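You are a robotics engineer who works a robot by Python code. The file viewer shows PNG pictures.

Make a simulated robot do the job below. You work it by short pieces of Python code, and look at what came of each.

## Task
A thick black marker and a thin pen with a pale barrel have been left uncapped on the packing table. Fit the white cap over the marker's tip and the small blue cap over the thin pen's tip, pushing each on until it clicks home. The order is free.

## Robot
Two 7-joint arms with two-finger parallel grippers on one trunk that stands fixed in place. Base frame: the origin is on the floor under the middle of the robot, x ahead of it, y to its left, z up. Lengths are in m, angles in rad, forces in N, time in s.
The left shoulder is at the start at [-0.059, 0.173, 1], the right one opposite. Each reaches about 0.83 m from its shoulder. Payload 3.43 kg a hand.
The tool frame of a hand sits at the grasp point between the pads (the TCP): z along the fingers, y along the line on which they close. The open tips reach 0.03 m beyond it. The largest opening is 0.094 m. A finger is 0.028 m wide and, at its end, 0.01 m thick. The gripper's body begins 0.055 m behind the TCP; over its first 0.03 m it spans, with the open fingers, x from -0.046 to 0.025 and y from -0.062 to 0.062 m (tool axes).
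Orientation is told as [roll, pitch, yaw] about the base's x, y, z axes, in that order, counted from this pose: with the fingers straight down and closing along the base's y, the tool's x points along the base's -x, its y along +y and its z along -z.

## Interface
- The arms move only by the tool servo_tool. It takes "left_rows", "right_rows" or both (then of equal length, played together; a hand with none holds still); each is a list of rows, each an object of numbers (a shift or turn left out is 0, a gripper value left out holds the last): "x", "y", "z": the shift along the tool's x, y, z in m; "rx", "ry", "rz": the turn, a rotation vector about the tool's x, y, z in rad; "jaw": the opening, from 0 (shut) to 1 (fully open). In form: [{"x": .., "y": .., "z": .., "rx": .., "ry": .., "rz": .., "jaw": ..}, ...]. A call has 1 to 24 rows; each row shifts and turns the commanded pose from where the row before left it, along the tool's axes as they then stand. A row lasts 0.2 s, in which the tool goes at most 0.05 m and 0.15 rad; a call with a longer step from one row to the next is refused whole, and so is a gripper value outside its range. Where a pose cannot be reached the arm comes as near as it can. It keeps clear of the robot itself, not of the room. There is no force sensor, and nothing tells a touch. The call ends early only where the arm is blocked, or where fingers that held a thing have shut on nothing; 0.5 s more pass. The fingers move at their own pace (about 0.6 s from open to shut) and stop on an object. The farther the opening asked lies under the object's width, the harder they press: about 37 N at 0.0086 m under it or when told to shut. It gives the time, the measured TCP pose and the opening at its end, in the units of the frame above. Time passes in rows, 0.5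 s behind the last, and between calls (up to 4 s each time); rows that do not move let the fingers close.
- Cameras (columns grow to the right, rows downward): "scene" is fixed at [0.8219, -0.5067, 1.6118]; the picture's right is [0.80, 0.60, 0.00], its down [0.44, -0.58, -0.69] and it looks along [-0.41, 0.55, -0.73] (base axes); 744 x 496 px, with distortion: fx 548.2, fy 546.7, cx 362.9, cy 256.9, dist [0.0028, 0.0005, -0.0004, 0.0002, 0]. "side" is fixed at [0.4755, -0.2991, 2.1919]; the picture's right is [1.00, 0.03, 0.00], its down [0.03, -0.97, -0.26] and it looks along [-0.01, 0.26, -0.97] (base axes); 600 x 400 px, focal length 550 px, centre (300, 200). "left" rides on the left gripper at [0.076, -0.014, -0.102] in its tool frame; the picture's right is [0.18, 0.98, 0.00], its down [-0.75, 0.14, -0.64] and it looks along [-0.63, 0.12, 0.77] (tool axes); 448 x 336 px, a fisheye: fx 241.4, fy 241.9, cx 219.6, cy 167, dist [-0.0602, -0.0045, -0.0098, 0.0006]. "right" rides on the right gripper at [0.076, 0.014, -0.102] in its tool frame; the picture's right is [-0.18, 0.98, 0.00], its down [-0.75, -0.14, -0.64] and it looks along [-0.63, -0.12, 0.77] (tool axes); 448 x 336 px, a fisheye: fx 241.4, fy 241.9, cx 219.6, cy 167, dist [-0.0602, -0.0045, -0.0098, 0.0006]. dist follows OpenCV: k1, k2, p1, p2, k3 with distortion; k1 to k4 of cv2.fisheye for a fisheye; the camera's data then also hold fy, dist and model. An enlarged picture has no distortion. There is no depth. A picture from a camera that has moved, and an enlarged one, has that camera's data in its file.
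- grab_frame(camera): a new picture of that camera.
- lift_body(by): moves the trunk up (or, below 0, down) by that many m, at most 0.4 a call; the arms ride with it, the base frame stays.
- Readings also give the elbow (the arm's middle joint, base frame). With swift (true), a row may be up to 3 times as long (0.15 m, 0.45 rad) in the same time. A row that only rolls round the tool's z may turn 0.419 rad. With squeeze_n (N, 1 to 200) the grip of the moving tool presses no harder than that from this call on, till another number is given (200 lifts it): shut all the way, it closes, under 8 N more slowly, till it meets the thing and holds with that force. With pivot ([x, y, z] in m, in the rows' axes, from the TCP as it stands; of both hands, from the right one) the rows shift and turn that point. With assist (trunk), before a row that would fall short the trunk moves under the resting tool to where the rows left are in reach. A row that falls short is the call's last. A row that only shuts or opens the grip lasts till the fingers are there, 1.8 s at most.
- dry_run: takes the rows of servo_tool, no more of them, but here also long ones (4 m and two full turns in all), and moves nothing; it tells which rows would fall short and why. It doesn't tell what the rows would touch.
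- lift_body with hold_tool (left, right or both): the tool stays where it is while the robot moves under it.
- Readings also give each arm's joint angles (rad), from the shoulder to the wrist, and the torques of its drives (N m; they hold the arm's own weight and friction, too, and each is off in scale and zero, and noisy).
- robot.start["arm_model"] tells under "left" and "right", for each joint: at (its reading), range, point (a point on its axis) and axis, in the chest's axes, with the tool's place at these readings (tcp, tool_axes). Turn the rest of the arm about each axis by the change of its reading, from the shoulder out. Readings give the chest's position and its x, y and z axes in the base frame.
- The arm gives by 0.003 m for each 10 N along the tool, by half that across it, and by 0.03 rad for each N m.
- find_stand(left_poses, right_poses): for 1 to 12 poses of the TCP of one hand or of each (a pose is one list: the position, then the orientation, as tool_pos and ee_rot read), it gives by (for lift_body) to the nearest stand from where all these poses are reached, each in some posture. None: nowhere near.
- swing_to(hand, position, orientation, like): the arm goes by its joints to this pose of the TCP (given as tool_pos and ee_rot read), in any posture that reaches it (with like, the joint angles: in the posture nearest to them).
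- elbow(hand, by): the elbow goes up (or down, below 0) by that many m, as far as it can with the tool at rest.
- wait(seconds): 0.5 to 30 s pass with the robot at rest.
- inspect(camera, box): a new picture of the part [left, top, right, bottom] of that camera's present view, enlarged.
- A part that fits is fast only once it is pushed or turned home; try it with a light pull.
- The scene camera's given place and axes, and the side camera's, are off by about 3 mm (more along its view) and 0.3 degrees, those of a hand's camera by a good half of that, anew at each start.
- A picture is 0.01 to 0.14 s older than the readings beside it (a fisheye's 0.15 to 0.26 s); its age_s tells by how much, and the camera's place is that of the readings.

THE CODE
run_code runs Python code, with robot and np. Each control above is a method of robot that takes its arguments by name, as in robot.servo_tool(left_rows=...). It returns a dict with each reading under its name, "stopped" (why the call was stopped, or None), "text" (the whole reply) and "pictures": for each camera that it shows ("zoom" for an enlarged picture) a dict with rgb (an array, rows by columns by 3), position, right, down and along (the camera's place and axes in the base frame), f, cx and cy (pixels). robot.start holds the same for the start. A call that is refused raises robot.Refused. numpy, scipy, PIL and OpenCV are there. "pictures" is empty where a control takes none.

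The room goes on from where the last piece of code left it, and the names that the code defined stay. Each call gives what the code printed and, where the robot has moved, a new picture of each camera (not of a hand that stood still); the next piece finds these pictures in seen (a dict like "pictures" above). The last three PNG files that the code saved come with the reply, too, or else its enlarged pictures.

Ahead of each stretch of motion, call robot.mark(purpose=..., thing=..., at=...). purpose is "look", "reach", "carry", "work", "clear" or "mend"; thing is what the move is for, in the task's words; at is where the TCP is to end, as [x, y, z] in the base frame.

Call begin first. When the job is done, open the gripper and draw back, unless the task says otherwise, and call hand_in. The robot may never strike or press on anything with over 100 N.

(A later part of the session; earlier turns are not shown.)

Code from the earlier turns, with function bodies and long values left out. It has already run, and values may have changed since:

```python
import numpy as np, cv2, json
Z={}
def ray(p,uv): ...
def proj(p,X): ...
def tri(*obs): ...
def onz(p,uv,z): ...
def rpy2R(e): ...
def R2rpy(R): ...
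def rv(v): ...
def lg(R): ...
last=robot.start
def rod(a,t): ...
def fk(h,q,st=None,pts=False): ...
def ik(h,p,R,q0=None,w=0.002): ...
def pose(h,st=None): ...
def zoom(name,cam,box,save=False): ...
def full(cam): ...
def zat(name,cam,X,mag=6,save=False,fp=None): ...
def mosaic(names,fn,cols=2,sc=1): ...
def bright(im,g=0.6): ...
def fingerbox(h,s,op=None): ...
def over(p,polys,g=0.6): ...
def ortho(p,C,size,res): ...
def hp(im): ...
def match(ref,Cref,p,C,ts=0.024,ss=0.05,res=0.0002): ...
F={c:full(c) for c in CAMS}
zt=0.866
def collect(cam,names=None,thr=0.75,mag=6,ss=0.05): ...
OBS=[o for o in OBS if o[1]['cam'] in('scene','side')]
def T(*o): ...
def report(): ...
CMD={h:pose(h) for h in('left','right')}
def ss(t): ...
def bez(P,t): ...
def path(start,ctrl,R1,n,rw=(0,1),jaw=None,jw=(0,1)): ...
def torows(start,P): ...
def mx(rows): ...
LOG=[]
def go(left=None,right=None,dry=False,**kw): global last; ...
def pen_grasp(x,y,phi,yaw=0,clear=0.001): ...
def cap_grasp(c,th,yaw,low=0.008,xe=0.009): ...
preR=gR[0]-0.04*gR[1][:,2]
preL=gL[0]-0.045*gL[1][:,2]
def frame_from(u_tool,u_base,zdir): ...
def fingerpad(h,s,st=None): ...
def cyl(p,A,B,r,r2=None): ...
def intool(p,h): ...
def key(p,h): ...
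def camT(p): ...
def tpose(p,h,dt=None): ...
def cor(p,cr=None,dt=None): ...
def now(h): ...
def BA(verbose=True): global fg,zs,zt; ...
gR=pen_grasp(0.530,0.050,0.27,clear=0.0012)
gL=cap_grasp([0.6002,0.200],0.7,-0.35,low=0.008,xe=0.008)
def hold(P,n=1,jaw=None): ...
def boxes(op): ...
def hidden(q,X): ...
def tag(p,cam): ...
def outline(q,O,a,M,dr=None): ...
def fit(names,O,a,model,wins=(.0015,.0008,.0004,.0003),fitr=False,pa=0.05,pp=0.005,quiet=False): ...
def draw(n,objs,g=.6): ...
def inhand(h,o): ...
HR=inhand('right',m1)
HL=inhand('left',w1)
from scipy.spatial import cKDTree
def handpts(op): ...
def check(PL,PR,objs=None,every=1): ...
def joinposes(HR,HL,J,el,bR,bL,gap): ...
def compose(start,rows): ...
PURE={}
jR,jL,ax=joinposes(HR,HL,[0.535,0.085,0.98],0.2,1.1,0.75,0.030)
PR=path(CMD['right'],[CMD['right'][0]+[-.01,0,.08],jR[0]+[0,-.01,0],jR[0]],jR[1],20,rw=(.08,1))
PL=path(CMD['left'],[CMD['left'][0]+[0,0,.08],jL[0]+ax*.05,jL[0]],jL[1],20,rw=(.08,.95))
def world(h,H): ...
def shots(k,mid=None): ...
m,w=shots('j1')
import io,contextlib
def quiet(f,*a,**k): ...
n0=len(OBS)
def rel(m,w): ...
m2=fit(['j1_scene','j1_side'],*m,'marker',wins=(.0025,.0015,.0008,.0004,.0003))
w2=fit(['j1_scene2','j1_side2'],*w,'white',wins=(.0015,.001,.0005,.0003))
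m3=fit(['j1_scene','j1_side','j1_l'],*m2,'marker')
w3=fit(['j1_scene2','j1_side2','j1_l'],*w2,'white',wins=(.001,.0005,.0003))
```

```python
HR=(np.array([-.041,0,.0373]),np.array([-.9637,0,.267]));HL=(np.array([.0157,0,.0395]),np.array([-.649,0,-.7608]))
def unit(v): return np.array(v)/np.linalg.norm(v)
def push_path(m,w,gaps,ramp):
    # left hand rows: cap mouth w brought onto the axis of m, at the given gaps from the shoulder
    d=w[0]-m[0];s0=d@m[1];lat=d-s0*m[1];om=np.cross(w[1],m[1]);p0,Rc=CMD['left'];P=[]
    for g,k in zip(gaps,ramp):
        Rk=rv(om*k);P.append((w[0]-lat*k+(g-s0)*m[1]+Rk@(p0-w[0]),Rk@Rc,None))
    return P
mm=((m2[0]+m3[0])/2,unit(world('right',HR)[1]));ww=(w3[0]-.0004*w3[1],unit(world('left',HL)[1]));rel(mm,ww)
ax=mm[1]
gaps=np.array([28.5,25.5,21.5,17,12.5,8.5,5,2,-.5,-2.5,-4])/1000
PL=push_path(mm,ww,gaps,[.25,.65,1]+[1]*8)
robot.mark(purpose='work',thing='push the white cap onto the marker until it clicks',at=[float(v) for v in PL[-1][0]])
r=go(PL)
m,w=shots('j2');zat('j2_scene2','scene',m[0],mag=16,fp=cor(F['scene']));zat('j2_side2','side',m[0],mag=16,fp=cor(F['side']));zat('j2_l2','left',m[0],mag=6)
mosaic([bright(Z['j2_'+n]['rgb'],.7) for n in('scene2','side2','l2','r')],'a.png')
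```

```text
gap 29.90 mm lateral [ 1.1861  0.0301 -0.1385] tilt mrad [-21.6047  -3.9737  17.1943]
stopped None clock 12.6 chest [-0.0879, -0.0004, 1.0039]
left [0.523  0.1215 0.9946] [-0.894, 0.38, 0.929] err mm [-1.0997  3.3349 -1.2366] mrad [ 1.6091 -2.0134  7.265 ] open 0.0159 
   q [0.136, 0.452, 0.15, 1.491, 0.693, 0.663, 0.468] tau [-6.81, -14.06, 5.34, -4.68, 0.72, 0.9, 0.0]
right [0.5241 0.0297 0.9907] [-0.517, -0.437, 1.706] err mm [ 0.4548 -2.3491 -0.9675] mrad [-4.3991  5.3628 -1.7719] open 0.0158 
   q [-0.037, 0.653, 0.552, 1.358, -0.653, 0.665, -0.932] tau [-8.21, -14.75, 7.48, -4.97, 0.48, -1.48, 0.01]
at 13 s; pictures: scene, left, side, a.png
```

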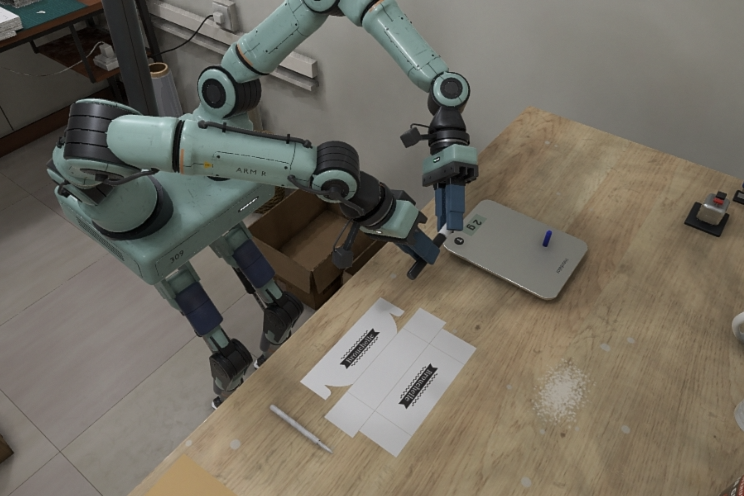

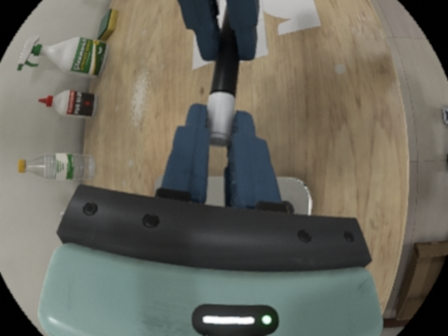

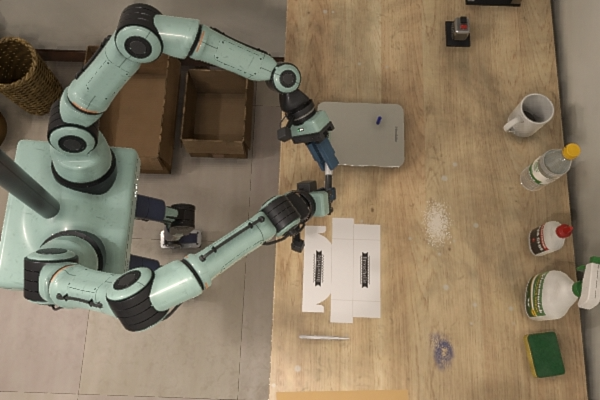

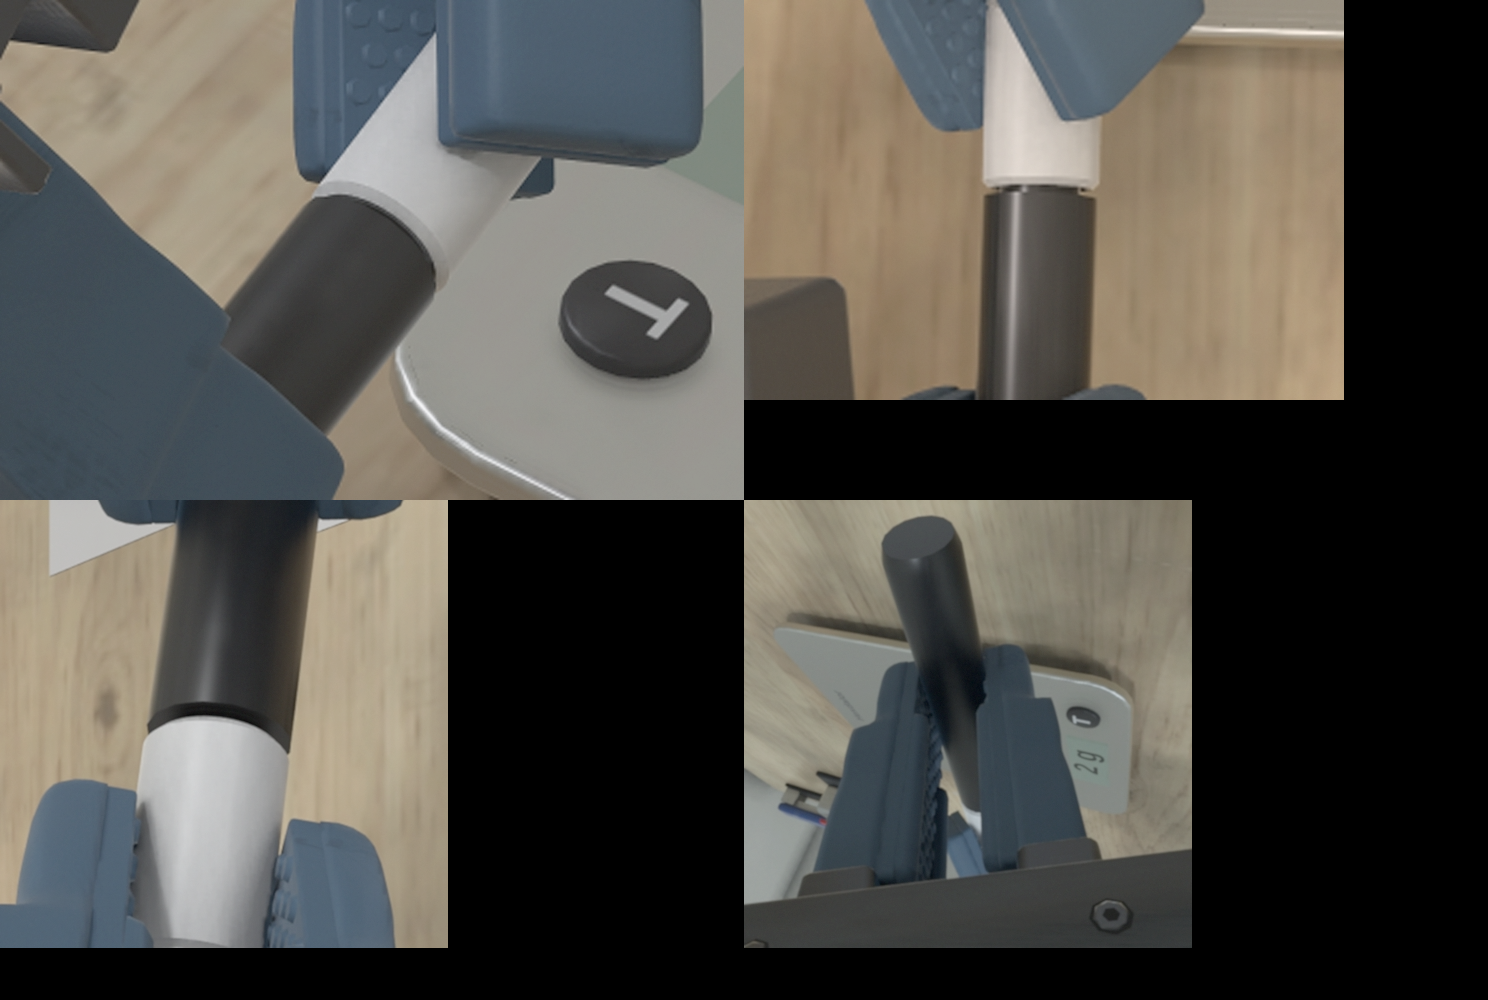

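```python
def force(h,st,ref,H):
    t,R,P,A=fk(h,st[h+'_joint angles'],st,True);X=t+R@H[0]
    Jv=np.cross(A,X-P);d=np.array(st[h+'_joint torques'])-np.array(ref[h+'_joint torques'])
    w=1/np.array([.5,.5,.4,.4,.1,.1,.05]);M=np.r_[np.c_[Jv,A]*w[:,None],np.c_[np.zeros((3,3)),np.eye(3)/.1]]
    x=np.linalg.lstsq(M,np.r_[d*w,0,0,0],rcond=None)[0];return x
FREEREF=LOG[-2]
def forces(): 
    for h,H in(('left',HL),('right',HR)):
        x=force(h,last,FREEREF,H);print(h,'exerts',x.round(2),'axial',(x[:3]@ax).round(1))
forces()
m4=fit(['j2_scene','j2_side','j2_side2'],*m,'marker',wins=(.002,.001,.0005,.0003));w4=fit(['j2_scene2','j2_side2'],*w,'white',wins=(.0015,.001,.0005,.0003));rel(m4,w4)
zat('j2_side3','side',m4[0],mag=40,fp=cor(F['side']),save=True);
```

```text
left exerts [-1.33 -4.5  -1.2  -0.01 -0.   -0.04] axial -4.6
right exerts [ 0.07  3.83  1.18  0.01 -0.01  0.02] axial 4.0
marker O [0.5351 0.0831 0.9779] a [-0.0003  0.9843  0.1763] dr [ 0.085  -0.0002  0.    ] [('j2_scene', 43, 0.06), ('j2_side', 46, 0.0), ('j2_side2', 46, 0.04)]
white O [0.5347 0.0844 0.9785] a [0.0043 0.9705 0.241 ] dr [0.0038] [('j2_scene2', 39, 0.02), ('j2_side2', 30, 0.05)]
  gap 1.38 mm lateral [-0.3486 -0.0561  0.3127] tilt mrad [  4.6093 -13.8366  64.7714]
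at 13 s; pictures: j2_side3.png
```

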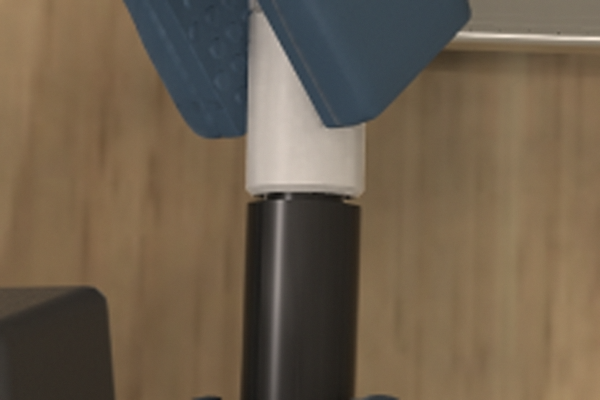

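```python
def give(h,H,Fv,k):
    t,R,P,A=fk(h,last[h+'_joint angles'],last,True);X=t+R@H[0]
    dq=(np.cross(A,X-P)@Fv)/k
    return np.cross(A,t-P).T@dq,A.T@dq,dq
K=np.array([800,800,800,800,170,170,170.])
for h,H,s in(('left',HL,1),('right',HR,-1)):
    print(h,[np.round(v*1000,1) for v in give(h,H,s*4.3*ax,K)])
a_,b_=fk('right',last['right_joint angles']),fk('right',FREEREF['right_joint angles']);print('right by joints',(a_[0]-b_[0])*1000,lg(a_[1]@b_[1].T)*1000)
n0=len(OBS)
for c in('left','right'): quiet(collect,c,ss=0.036,thr=.8)
print([(o[1]['cam'],o[0]) for o in OBS[n0:]])
BA(False)
for h in('left','right'):
    j=jL if h=='left' else jR;b_=tpose(Z['j1_l'],h)
    print(h,'now',(now(h)[0]-CMD[h][0])*1000,lg(now(h)[1]@CMD[h][1].T)*1000,'before',(b_[0]-j[0])*1000,lg(b_[1]@j[1].T)*1000)
mosaic(['j2_side3'],'a.png',1,.3)
```

```text
left [array([1.1, 3.4, 0.1]), array([ 4. , -2.6,  7.4]), array([ 2.7, -1.6, -2.1, -1.3, -1. , -3.4,  0. ])]
right [array([ 0.9, -3.4, -1.5]), array([-6.3,  1.9, -4.1]), array([ 3.2, -0.5, -2.5, -0.4, -2.8,  3.4, -0. ])]
right by joints [-0.3193 -2.2049 -1.7152] [-6.9988  3.3506 -1.1796]
[('left', 'p1'), ('left', 'p3'), ('left', 'p7'), ('left', 'salt'), ('right', 'sb'), ('right', 'sh')]
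zt 0.8802 0.0004 zs 0.89841 finger [0.0138 0.0009 0.0298] cost 58.644766881325715
scene [ 2.6724  1.403   1.4721 -3.7054  3.8536  6.0975] rms mm 0.030079408164627675
side [ 1.6581 -0.8844 -1.1215 -2.0754 -3.885   1.5678] rms mm 0.02811319415843598
left [-2.5168  0.3658  0.3098 -1.435   0.6047 -1.5556] rms mm 0.1131758614764585
right [ 0.5112  1.8774  0.9727 -0.8973 -2.2555  1.1482] rms mm 0.07291999059074857
left now [ 0.6276  3.2198 -0.1781] [ 1.2902 -1.9002  7.6654] before [ 0.139   0.3199 -0.1862] [ 2.2103 -0.1911  0.2528]
right now [ 0.145  -2.4634 -1.1979] [-4.4855  4.4049 -2.9855] before [-0.5073 -0.4581 -0.4965] [ 0.2371  3.0762 -0.8504]
at 13 s; pictures: a.png
```

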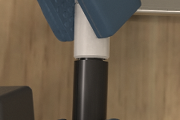

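```python
K=K/0.76
def press(F0,F1,n,rot0=None):
    out={}
    for h,H,s in(('left',HL,1),('right',HR,-1)):
        dp,dw,_=give(h,H,s*ax,K);p,R=CMD[h]
        out[h]=path(CMD[h],[p-dp*(F1-F0)],rv(-dw*(F1-(F0 if rot0 is None else rot0)))@R,n)
    return out['left'],out['right']
PL,PR=press(4.3,15,5,rot0=0)
robot.mark(purpose='work',thing='push the white cap onto the marker until it clicks',at=[float(v) for v in PL[-1][0]])
r=go(PL,PR);forces()
def look(k):
    m,w=shots(k);zat(k+'_scene2','scene',m[0],mag=16,fp=cor(F['scene']));zat(k+'_side2','side',m[0],mag=16,fp=cor(F['side']));zat(k+'_l2','left',w[0],mag=6)
    mosaic([bright(Z[k+'_'+n]['rgb'],.7) for n in('scene2','side2','l2','r')],'a.png');return m,w
m,w=look('j3')
```

```text
stopped None clock 14.1 chest [-0.0878, -0.0004, 1.0039]
left [0.5236 0.1203 0.9948] [-0.893, 0.379, 0.927] err mm [ 1.5616  8.5142 -0.8557] mrad [13.4997 -8.881  24.4208] open 0.0159 
   q [0.136, 0.45, 0.15, 1.491, 0.691, 0.668, 0.468] tau [-11.86, -11.54, 9.48, -1.5, 1.08, 2.36, -0.06]
right [0.5226 0.0302 0.9905] [-0.522, -0.44, 1.713] err mm [ 0.5668 -8.357  -4.0406] mrad [-17.4694   6.247   -7.7131] open 0.0158 
   q [-0.033, 0.651, 0.555, 1.363, -0.651, 0.66, -0.935] tau [-13.84, -14.12, 12.2, -4.73, 1.63, -3.35, 0.17]
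left exerts [ -2.39 -14.3   -3.15   0.01  -0.04  -0.03] axial -14.6
right exerts [ 2.51 14.78  3.36  0.06  0.02 -0.01] axial 15.2
at 14 s; pictures: scene, side, a.png
```

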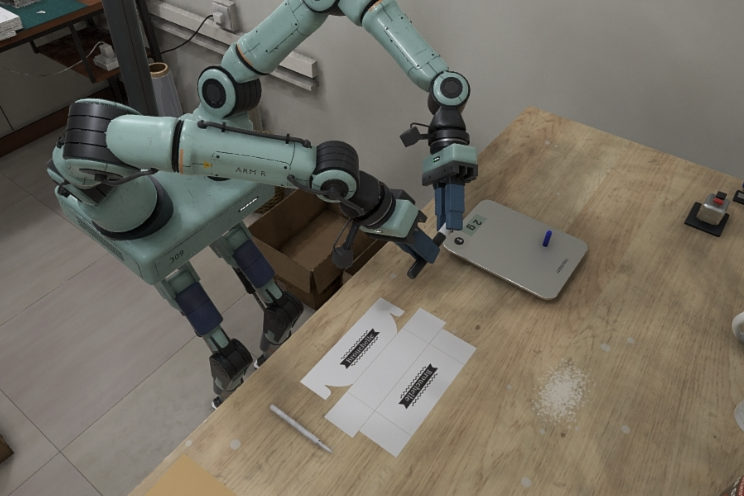

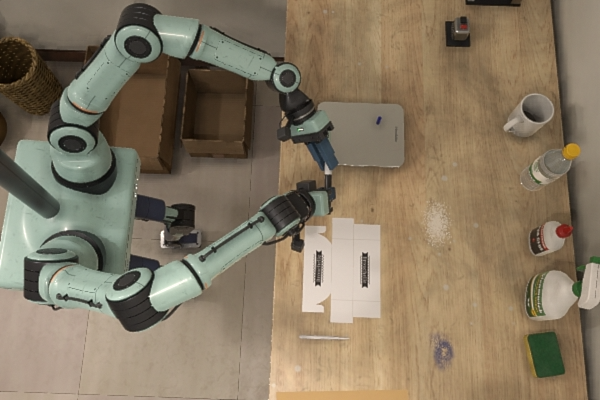

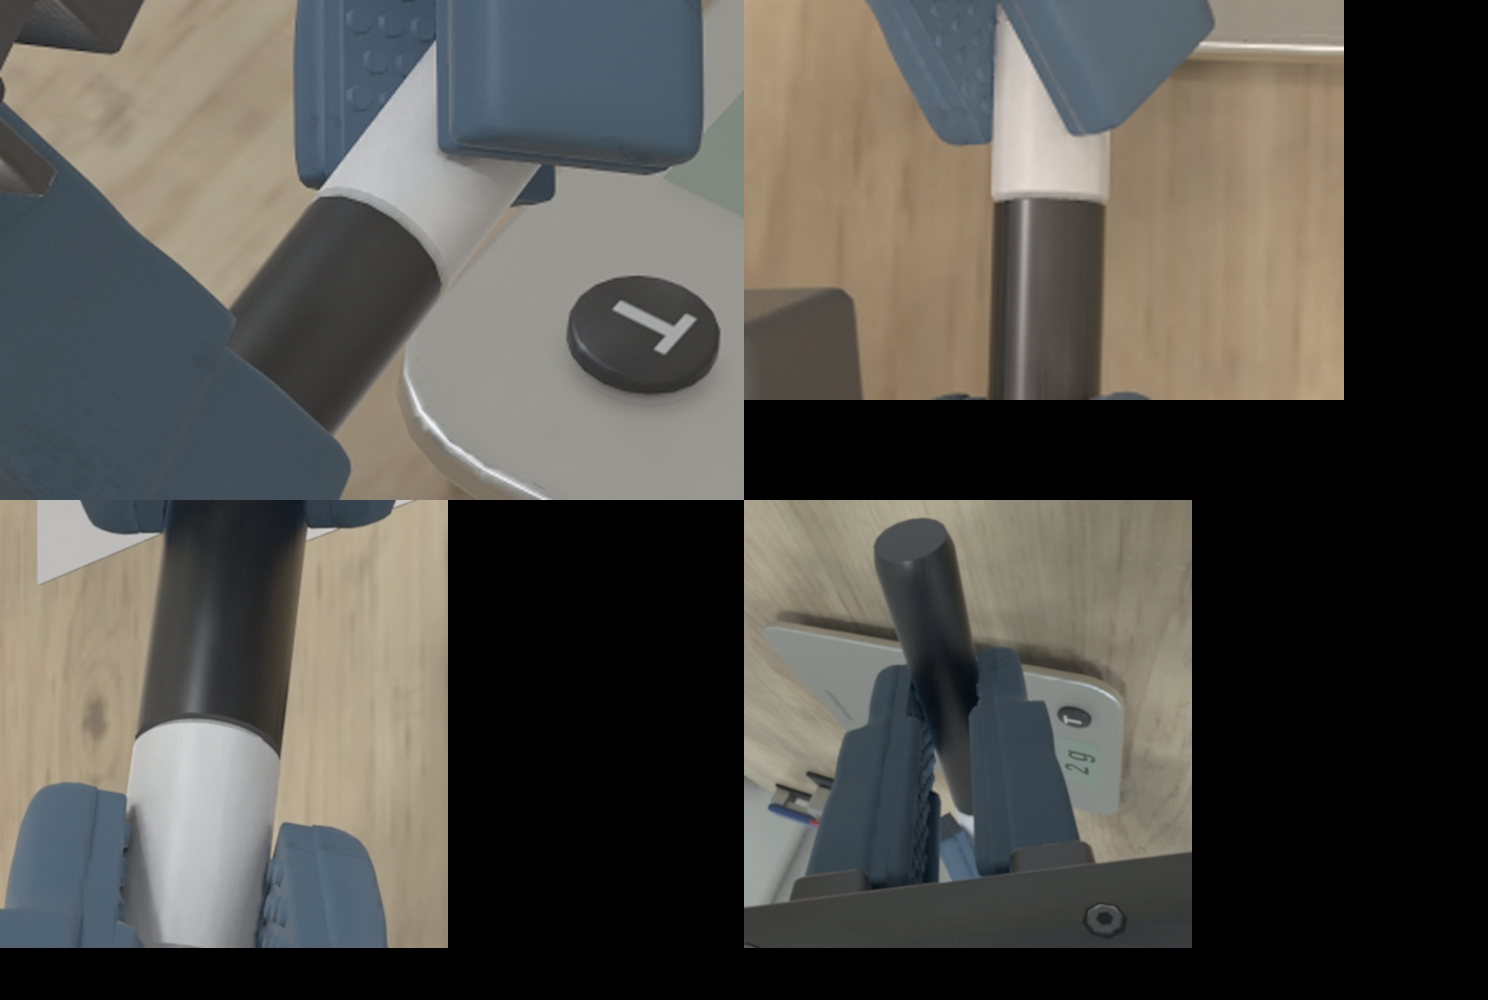

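```python
def cmdgap(L=None,R=None):
    L=L or CMD['left'];R=R or CMD['right'];d=(L[0]+L[1]@HL[0])-(R[0]+R[1]@HR[0]);return (d@ax*1000).round(2),((d-ax*(d@ax))*1000).round(2)
print(cmdgap(jL,jR),cmdgap())
PL,PR=press(14.1,-2.5,7)
print(cmdgap(PL[-1],PR[-1]))
robot.mark(purpose='work',thing='check the white cap on the marker with a light pull',at=[float(v) for v in PL[-1][0]])
r=go(PL,PR);forces();m,w=look('j4')
```

```text
(np.float64(29.32), array([ 0.4 ,  0.09, -0.43])) (np.float64(-18.59), array([-1.6 ,  0.23, -1.12]))
(np.float64(2.74), array([-0.51,  0.  , -0.02]))
stopped None clock 15.6 chest [-0.0879, -0.0004, 1.0039]
left [0.5249 0.1206 0.9952] [-0.893, 0.384, 0.925] err mm [-0.3263 -1.0398 -0.7266] mrad [-2.13    1.8648  0.9073] open 0.0159 
   q [0.134, 0.457, 0.15, 1.484, 0.689, 0.672, 0.471] tau [-4.92, -16.16, 3.21, -5.36, 0.54, 0.22, 0.06]
right [0.5239 0.0295 0.9891] [-0.522, -0.44, 1.714] err mm [-0.6315  1.0026 -0.9777] mrad [0.8771 0.7532 5.2205] open 0.0158 
   q [-0.031, 0.654, 0.557, 1.358, -0.649, 0.66, -0.942] tau [-5.22, -14.45, 5.49, -5.94, 0.08, -0.83, -0.01]
left exerts [-1.59  0.34  0.04 -0.    0.02  0.02] axial 0.3
right exerts [ 0.3  -0.45  0.    0.03  0.02  0.05] axial -0.4
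at 16 s; pictures: scene, side, a.png
```

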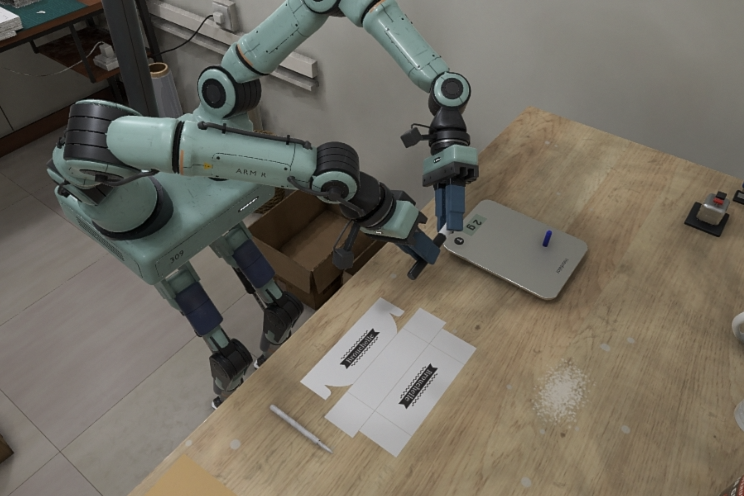

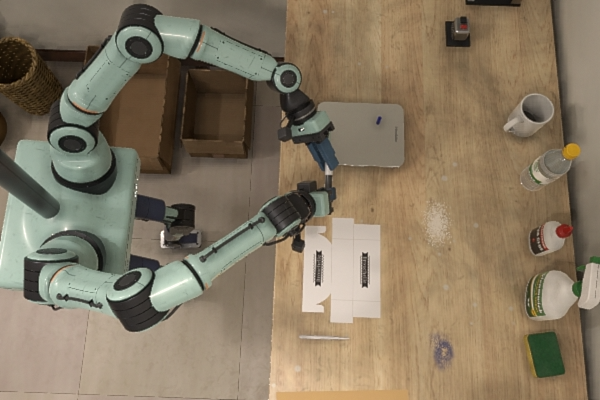

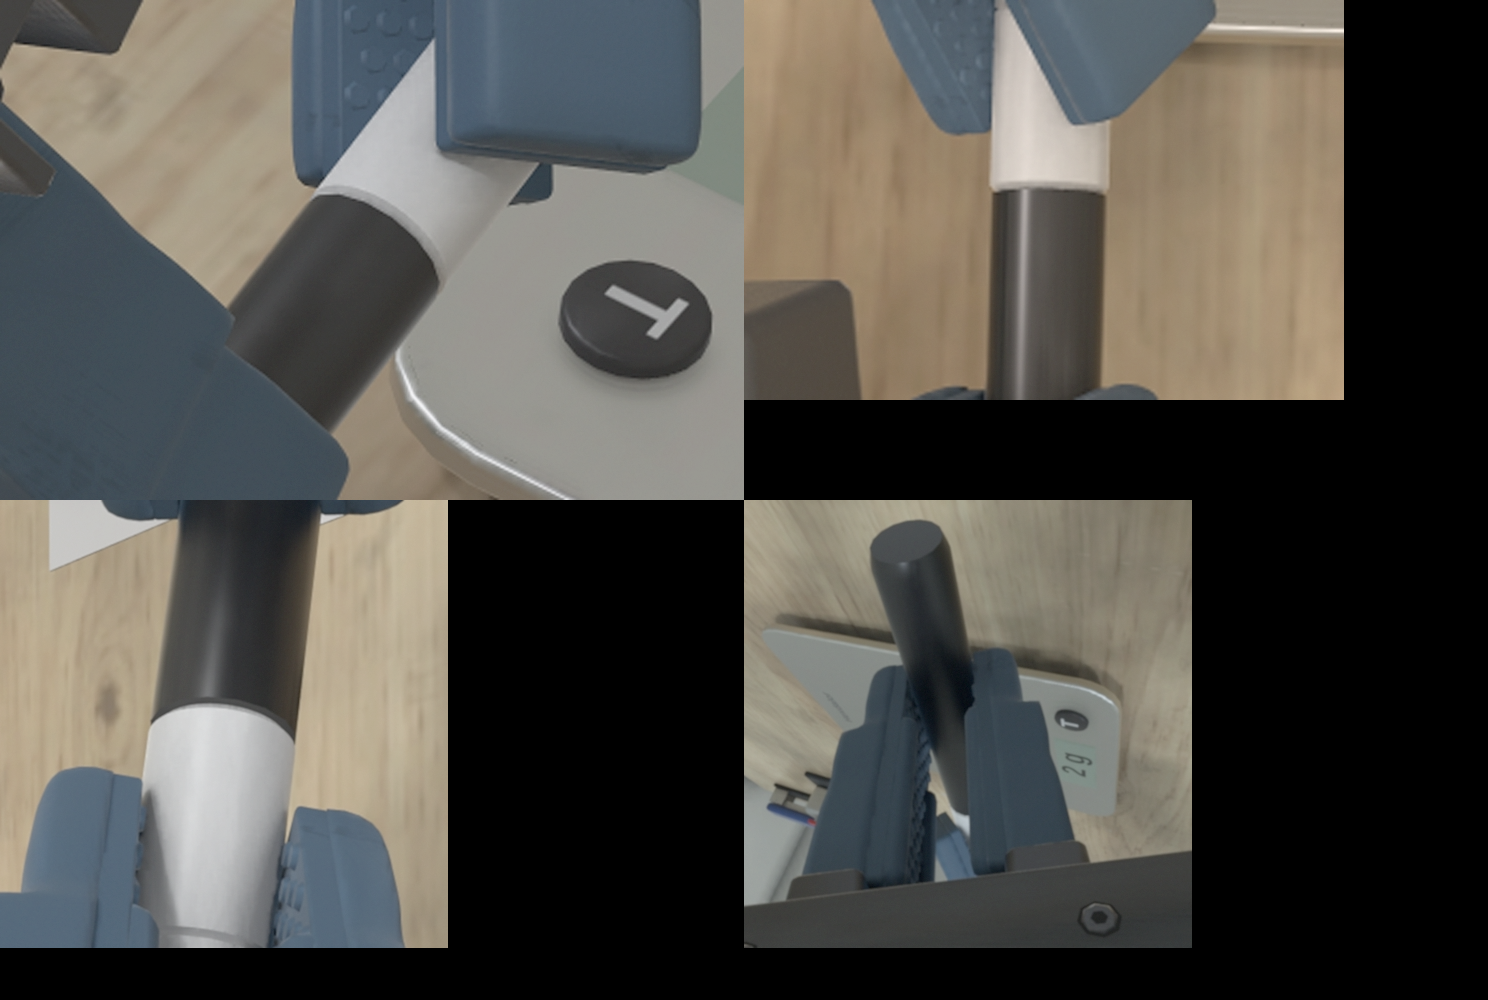

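```python
PL,PR=press(0,-2.1,2)
r=go(PL,PR);forces();print(cmdgap());m,w=look('j5')
```

```text
stopped None clock 16.5 chest [-0.0879, -0.0004, 1.0039]
left [0.5258 0.1192 0.9945] [-0.891, 0.385, 0.924] err mm [ 0.1691 -3.6849 -1.4596] mrad [-3.2858  4.9248 -3.5472] open 0.0159 
   q [0.133, 0.463, 0.148, 1.477, 0.688, 0.675, 0.475] tau [-2.25, -17.21, 1.8, -6.42, 0.52, -0.32, 0.03]
right [0.5244 0.029  0.989 ] [-0.523, -0.441, 1.711] err mm [-0.4488  1.7759 -0.5134] mrad [ 4.3096 -0.6959  3.3034] open 0.0158 
   q [-0.026, 0.656, 0.559, 1.356, -0.646, 0.658, -0.948] tau [-4.28, -15.38, 3.4, -6.25, -0.41, -0.34, 0.03]
left exerts [-1.35  4.35  1.06 -0.04 -0.   -0.01] axial 4.5
right exerts [ 0.08 -4.15 -0.23 -0.02  0.02  0.01] axial -4.1
(np.float64(5.44), array([-0.37, -0.02,  0.11]))
at 17 s; pictures: scene, side, a.png
```

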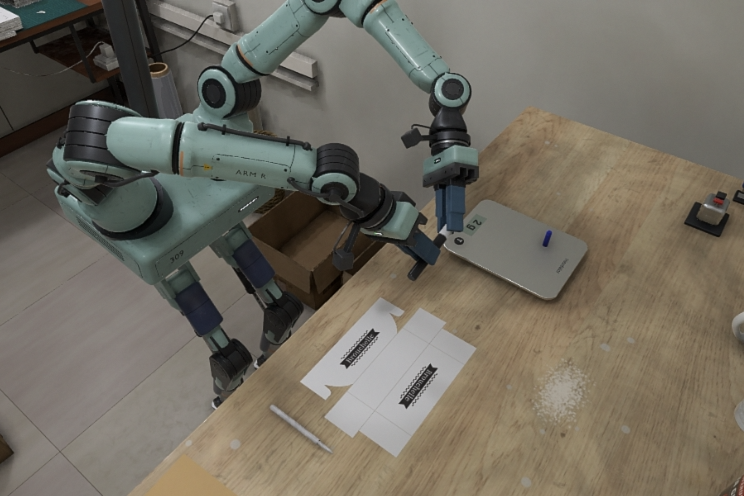

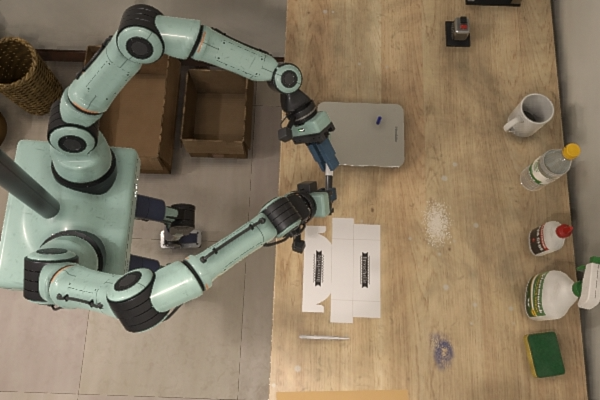

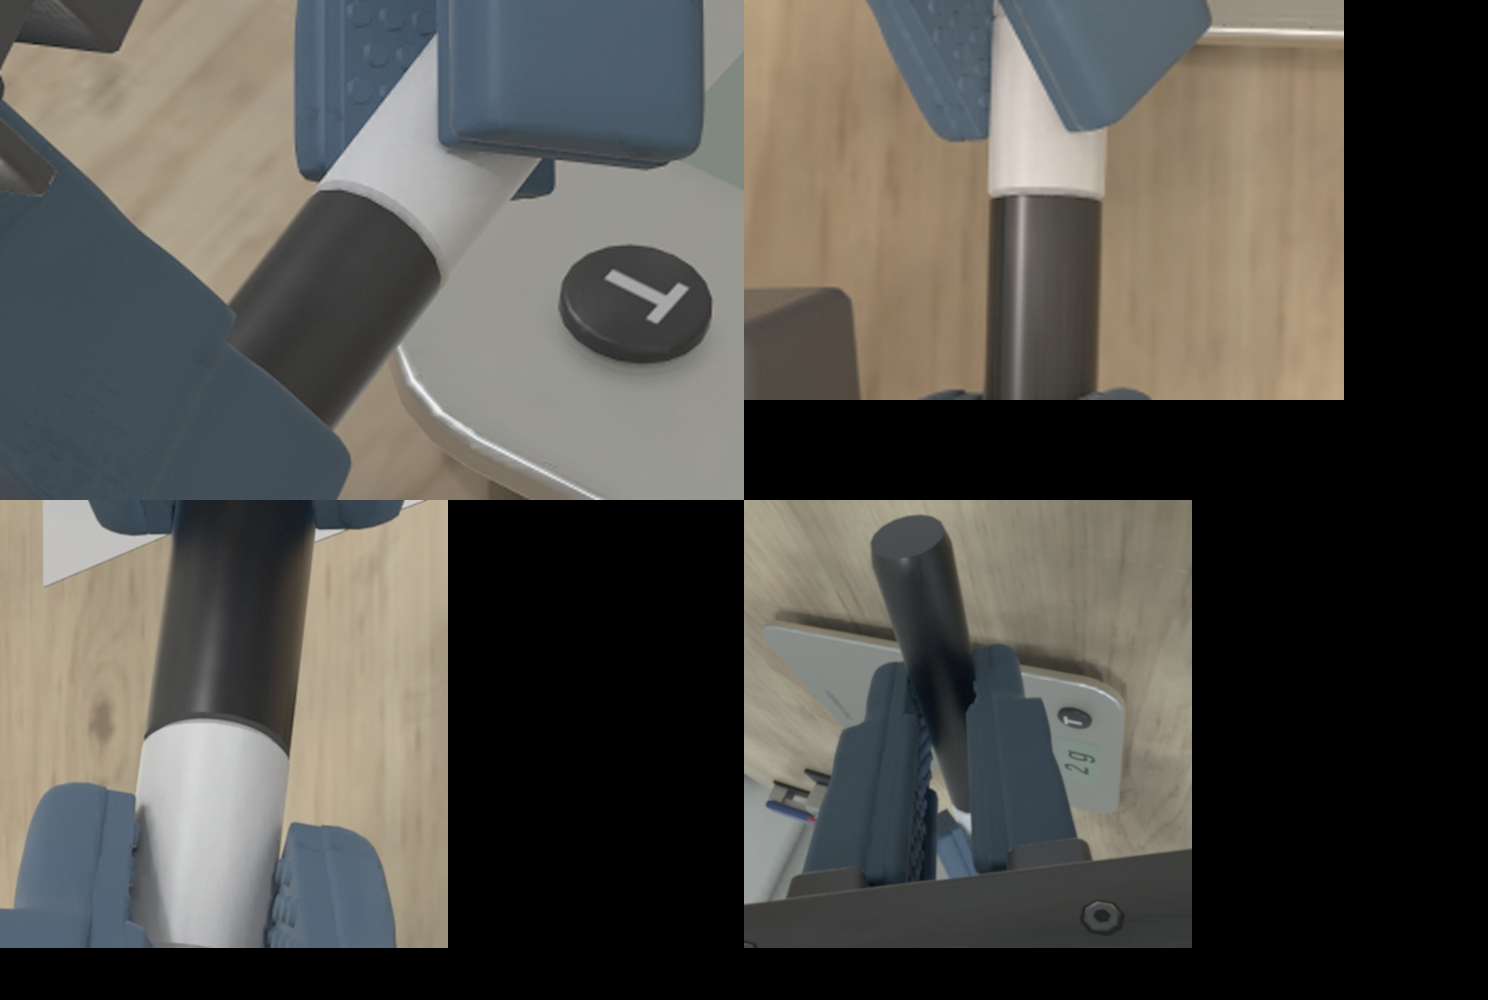

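```python
for th in(0.72,0.76,0.8):
    print(th,[robot.find_stand(left_poses=[(lambda g:list(g[0])+list(R2rpy(g[1])))(cap_grasp([.6603,.2501],th,yw,xe=.008))])['by'] for yw in(0,-.15,-.3)])
b0=fit(['bcap_scene','bcap_side'],[.66,.25,.899],[0,0,1],'blue');p0=fit(['pen_scene','pen_side'],[.5703,-.2802,.884],[1,0,0],'pen')
gL2=cap_grasp(b0[0],0.8,-0.15,xe=.008);preL2=gL2[0]-0.04*gL2[1][:,2]
def lay(H,O,zdir=(0,0,-1)):
    R=frame_from(H[1],[1,0,0],zdir);return np.array(O)-R@H[0],R
layR=lay(HR,[.5715,.05,zt+.0084+.0004]);print(layR[0],R2rpy(layR[1]))
cl=CMD['left'];back=cl[0]+.03*ax-.02*cl[1][:,2]
P1=[(cl[0],cl[1],.4)]+path(cl,[back],cl[1],4)
PL=path((back,cl[1]),[back+[0,.03,.02],preL2-.04*gL2[1][:,2],preL2],gL2[1],20,rw=(0,.97))
PR=path(CMD['right'],[CMD['right'][0]+[0,0,.005],layR[0]+[-.008,0,.07],layR[0]],layR[1],20,rw=(0,.85))
check(P1+PL,[CMD['right']+(None,)]*5+PR,{'right':HR+(-.092,.029)},every=2)
go(P1,dry=True);sv=dict(CMD);go([P1[-1]]+PL,[CMD['right']+(None,)]+PR,dry=True);
```

```text
0.72 [0.0, 0.0, None]
0.76 [0.0, 0.0, 0.0]
0.8 [0.0, 0.0, 0.0]
blue O [0.6602 0.2498 0.8987] a [-0.0006  0.0032  1.    ] dr [-0.0174] [('bcap_scene', 77, 0.03), ('bcap_side', 77, 0.05)]
pen O [ 0.5702 -0.2805  0.884 ] a [ 1.      0.0005 -0.0041] dr [-0.0029  0.0001 -0.1951] [('pen_scene', 163, 0.08), ('pen_side', 161, 0.07)]
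[0.522 0.05  0.914] [ 0.     -0.2703  0.    ]
0 gap 0.019  l zmin 0.950 q [0.14 0.45 0.15 1.48 0.69 0.67 0.47] r zmin 0.950 q [-0.03  0.65  0.55  1.36 -0.65  0.66 -0.94]
2 gap 0.015  l zmin 0.966 q [0.17 0.43 0.14 1.48 0.69 0.73 0.46] r zmin 0.950 q [-0.03  0.65  0.55  1.36 -0.65  0.66 -0.94]
4 gap 0.035  l zmin 0.975 q [0.2  0.4  0.13 1.46 0.69 0.78 0.45] r zmin 0.950 q [-0.03  0.65  0.55  1.36 -0.65  0.66 -0.94]
6 gap 0.039  l zmin 0.977 q [0.2  0.4  0.12 1.45 0.66 0.79 0.44] r zmin 0.950 q [-0.06  0.64  0.52  1.36 -0.66  0.66 -0.86]
8 gap 0.049  l zmin 0.980 q [0.17 0.39 0.11 1.42 0.57 0.79 0.4 ] r zmin 0.951 q [-0.13  0.63  0.43  1.36 -0.68  0.67 -0.66]
10 gap 0.065  l zmin 0.982 q [0.15 0.4  0.08 1.38 0.46 0.79 0.33] r zmin 0.951 q [-0.24  0.63  0.33  1.34 -0.71  0.72 -0.38]
12 gap 0.088  l zmin 0.977 q [0.12 0.42 0.06 1.32 0.34 0.77 0.22] r zmin 0.949 q [-0.34  0.66  0.23  1.28 -0.72  0.8  -0.08]
14 gap 0.105  l zmin 0.968 q [0.11 0.46 0.04 1.26 0.22 0.73 0.09] r zmin 0.943 q [-0.42  0.72  0.15  1.2  -0.7   0.91  0.18]
16 gap 0.100  l zmin 0.957 q [ 0.1   0.51  0.03  1.22  0.11  0.66 -0.05] r zmin 0.932 q [-0.47  0.79  0.1   1.1  -0.66  1.02  0.4 ]
18 gap 0.102  l zmin 0.947 q [ 0.09  0.54  0.02  1.2   0.02  0.56 -0.17] r zmin 0.917 q [-0.49  0.86  0.06  1.01 -0.62  1.09  0.56]
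20 gap 0.106  l zmin 0.939 q [ 0.08  0.57  0.01  1.21 -0.05  0.47 -0.27] r zmin 0.900 q [-0.49  0.91  0.05  0.96 -0.6   1.12  0.65]
22 gap 0.107  l zmin 0.935 q [ 0.07  0.59  0.    1.21 -0.1   0.4  -0.31] r zmin 0.886 q [-0.48  0.93  0.04  0.96 -0.6   1.1   0.67]
24 gap 0.108  l zmin 0.933 q [ 0.07  0.6  -0.    1.21 -0.11  0.39 -0.32] r zmin 0.880 q [-0.48  0.94  0.04  0.97 -0.6   1.09  0.67]
{'left_rows': array([0.016, 0.   ])}
every row is in reach
{'left_rows': array([0.047, 0.125]), 'right_rows': array([0.009, 0.14 ])}
every row is in reach
at 17 s; pictures: scene, side
```

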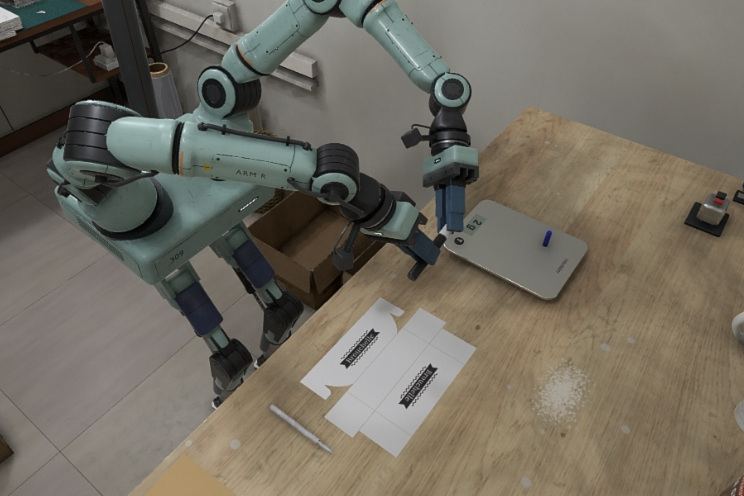

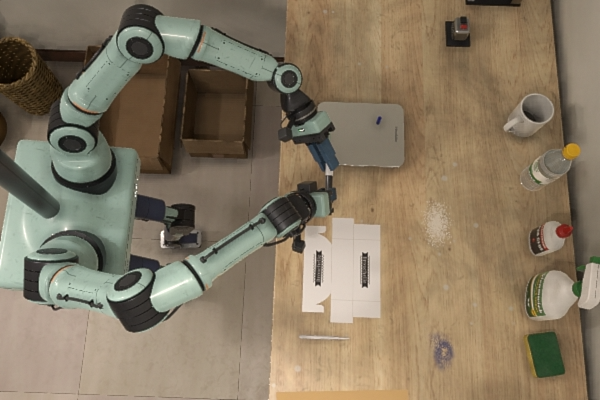

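```python
layR=lay(HR,[.5715,.05,zt+.0084+.0007])
PR=path(CMD['right'],[CMD['right'][0]+[0,0,.005],layR[0]+[-.008,0,.07],layR[0]],layR[1],20,rw=(0,.85))
robot.mark(purpose='clear',thing='white cap',at=[float(v) for v in back])
r=go(P1)
if not r['stopped'] and r['left_opening']>.03:
    robot.mark(purpose='carry',thing='capped black marker back to the table (left hand on its way to the small blue cap)',at=[float(v) for v in layR[0]])
    r=go(PL,PR)
m=world('right',HR)
zat('k1_scene','scene',m[0]-.03*m[1],mag=8,fp=cor(F['scene']));zat('k1_side','side',m[0],mag=12,fp=cor(F['side']))
zat('k1_l','left',[.66,.25,.916],mag=4);zat('k1_r','right',m[0]-.05*m[1],mag=2.4)
mosaic([draw('k1_'+n,[m+('marker',),b0+('blue',)]) for n in('scene','side','l','r')],'a.png')
```

```text
stopped None clock 18.2 chest [-0.0879, -0.0004, 1.0039]
left [0.5163 0.1661 1.0135] [-0.896, 0.376, 0.931] err mm [ 0.3762  0.7656 -0.1731] mrad [ 1.125  -4.195   5.3055] open 0.0382 
   q [0.208, 0.401, 0.134, 1.468, 0.693, 0.773, 0.445] tau [-3.95, -15.85, 2.97, -6.09, 0.7, 0.11, 0.01]
right [0.5252 0.0269 0.9905] [-0.523, -0.441, 1.709] err mm [ 0.3512 -0.3241  0.9866] mrad [ 4.3089 -0.7002  1.3034] open 0.0158 
   q [-0.024, 0.654, 0.559, 1.358, -0.646, 0.658, -0.948] tau [-6.19, -14.68, 5.38, -5.39, 0.02, -0.79, 0.03]
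stopped None clock 22.5 chest [-0.088, -0.0004, 1.0038]
left [0.6156 0.2559 0.9649] [-0.002, -0.798, -0.149] err mm [-0.4864 -0.6055 -0.3212] mrad [-1.0814  2.1854 -0.4333] open 0.0382 
   q [0.068, 0.606, -0.002, 1.204, -0.112, 0.394, -0.323] tau [-5.43, -18.24, 2.22, -6.11, 0.14, -0.83, 0.08]
right [0.5218 0.0503 0.913 ] [-0.001, -0.27, -0.001] err mm [-0.2294  0.3    -1.2973] mrad [-0.9636  0.2782 -1.2669] open 0.0158 
   q [-0.478, 0.941, 0.044, 0.96, -0.6, 1.089, 0.672] tau [-6.95, -15.95, 2.73, -6.4, -0.12, -0.15, -0.02]
at 23 s; pictures: scene, right, left, side, a.png
```

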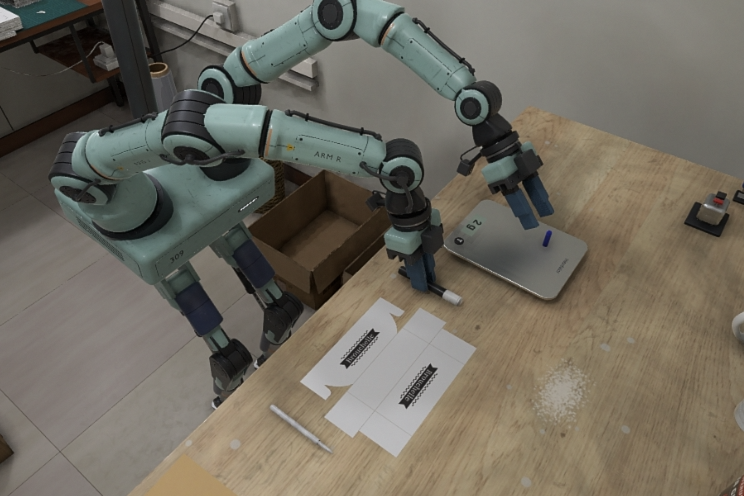

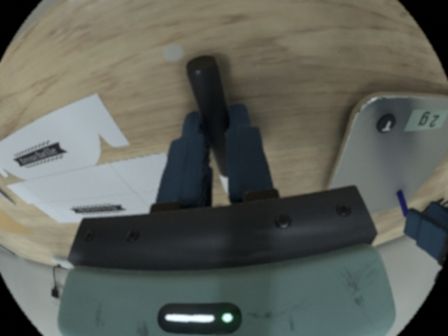

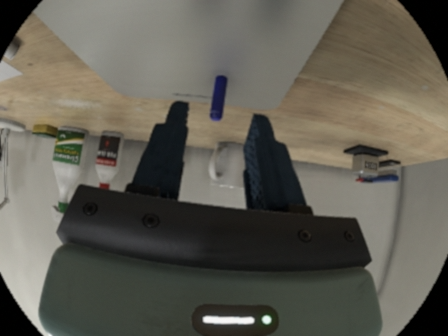

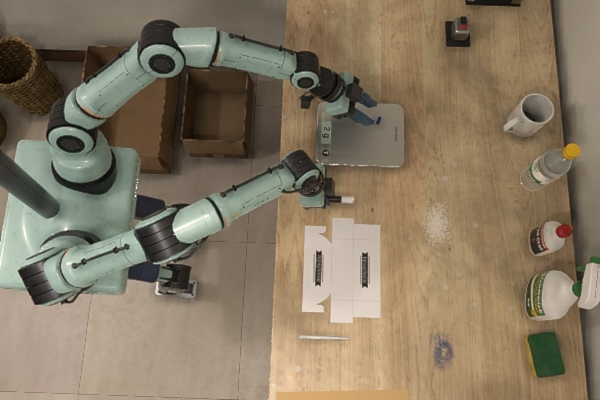

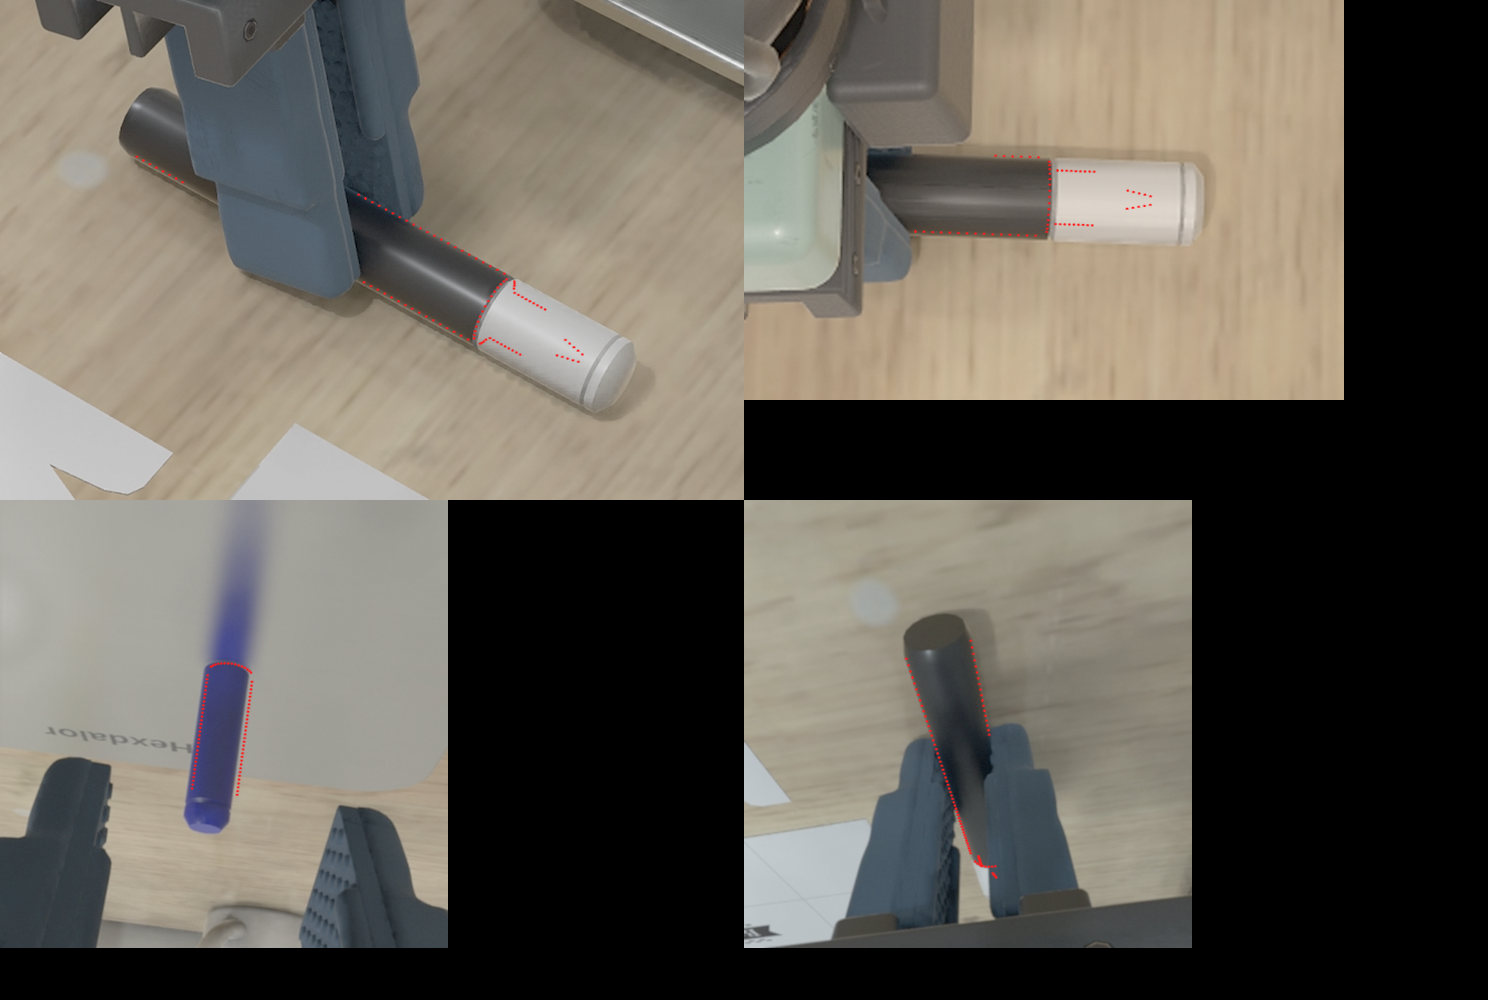

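```python
for x in(.515,.52,.525,.53):
    print(x,[(phi,robot.find_stand(right_poses=[(lambda g,u:list(g[0]+[-.2*u,0,u])+list(R2rpy(g[1])))(pen_grasp(x,-.2804,phi,clear=.001),u) for u in(0,.03)])['by']) for phi in(0,.03,.06,.09,.12)])
m5=fit(['k1_scene','k1_side'],m[0],m[1],'white');print(zt)
```

```text
0.515 [(0, None), (0.03, 0.0), (0.06, 0.0), (0.09, 0.0), (0.12, 0.0)]
0.52 [(0, None), (0.03, None), (0.06, 0.0), (0.09, 0.0), (0.12, 0.0)]
0.525 [(0, None), (0.03, None), (0.06, 0.0), (0.09, 0.0), (0.12, 0.0)]
0.53 [(0, None), (0.03, None), (0.06, None), (0.09, 0.0), (0.12, 0.0)]
white O [0.5726 0.0496 0.8884] a [ 1.     -0.0043  0.0036] dr [0.1689] [('k1_scene', 64, 0.02), ('k1_side', 68, 0.04)]
0.8801983840935332
at 23 s; pictures: scene, side
```

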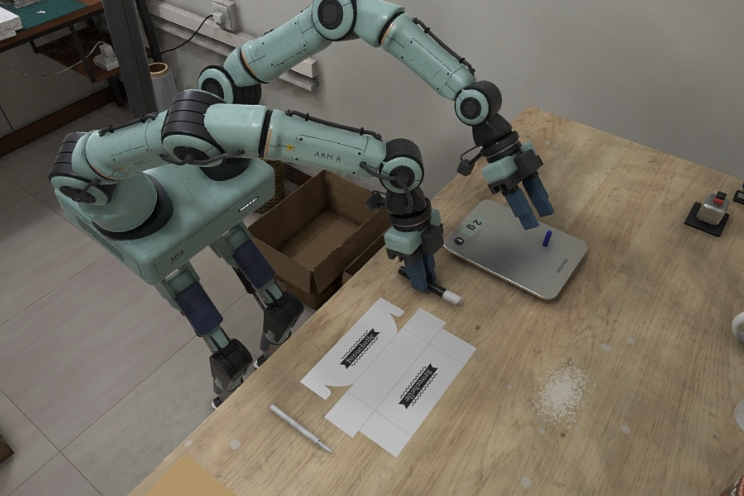

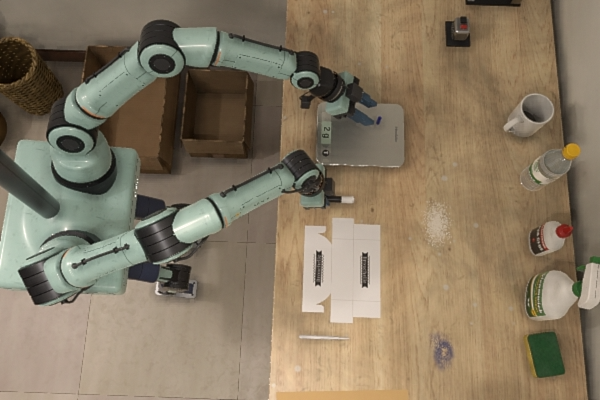

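```python
gR2=pen_grasp(.524,-.2804,.06,clear=.0012)
cr_=CMD['right'];up=cr_[0]-.035*cr_[1][:,2]
P1=[(cr_[0],cr_[1],.36)]+path(cr_,[up],cr_[1],3)
PR=path((up,cr_[1]),[up+[-.02,-.08,.03],gR2[0]+[-.025,0,.08],gR2[0]+[-.005,0,.04],gR2[0]],gR2[1],17,rw=(0,.9),jaw=(.36,.26),jw=(.3,.47))
PL=[CMD['left']+(None,)]*9+path(CMD['left'],[gL2[0]+[0,0,.0005]],gL2[1],8,jaw=(.4,.26),jw=(0,.375))
d=go([CMD['left']+(None,)]*4+PL,P1+PR,dry=True)
if 'every row is in reach' in d['text']:
    robot.mark(purpose='clear',thing='capped black marker',at=[float(v) for v in up])
    r=go(None,P1)
    if not r['stopped']:
        robot.mark(purpose='reach',thing='thin pen with the pale barrel (right hand) and small blue cap (left hand)',at=[float(v) for v in gR2[0]])
        r=go(PL,PR)
    zat('k2_scene','scene',[.535,-.28,.89],mag=8,fp=cor(F['scene']));zat('k2_lscene','scene',[.66,.25,.916],mag=12,fp=cor(F['scene']))
    zat('k2_l','left',[.66,.25,.91],mag=4);zat('k2_r','right',[.51,-.28,.884],mag=3)
    mosaic([draw('k2_'+n,[p0+('pen',),b0+('blue',)]) for n in('scene','lscene','r','l')],'a.png')
```

```text
{'left_rows': array([0.007, 0.   ]), 'right_rows': array([0.045, 0.021])}
every row is in reach
stopped None clock 24.1 chest [-0.0879, -0.0004, 1.0038]
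left [0.6156 0.2559 0.9648] [-0.004, -0.798, -0.149] err mm [-0.4864 -0.6055 -0.4212] mrad [-2.4607  2.3932 -1.8666] open 0.0382 
   q [0.068, 0.606, -0.002, 1.204, -0.112, 0.394, -0.323] tau [-5.01, -18.11, 2.34, -6.44, 0.14, -0.73, 0.01]
right [0.5135 0.0497 0.9481] [-0.001, -0.269, -0.001] err mm [ 0.8156 -0.3     0.0733] mrad [-0.9632  1.2782 -1.2664] open 0.0333 
   q [-0.506, 0.883, 0.047, 0.969, -0.59, 1.147, 0.668] tau [-6.65, -15.45, 2.6, -6.24, -0.18, -0.16, -0.02]
stopped None clock 27.9 chest [-0.0878, -0.0004, 1.0042]
left [0.6441 0.252  0.9358] [-0.004, -0.798, -0.149] err mm [-0.3584 -0.2174 -2.053 ] mrad [-2.4607  2.3932 -1.8666] open 0.0246 
   q [0.077, 0.742, 0.007, 1.042, -0.108, 0.419, -0.332] tau [-5.25, -19.09, 2.31, -6.25, 0.1, -0.87, 0.02]
right [ 0.5231 -0.2812  0.9113] [0.002, -0.062, 0.004] err mm [ 0.8989 -0.8    -0.8839] mrad [ 2.0003 -1.996   4.1219] open 0.0239 
   q [0.101, 0.759, 0.091, 0.89, -0.412, 1.283, -0.007] tau [-6.0, -16.25, 2.36, -5.42, -0.02, -0.12, 0.06]
at 28 s; pictures: scene, right, left, side, a.png
```

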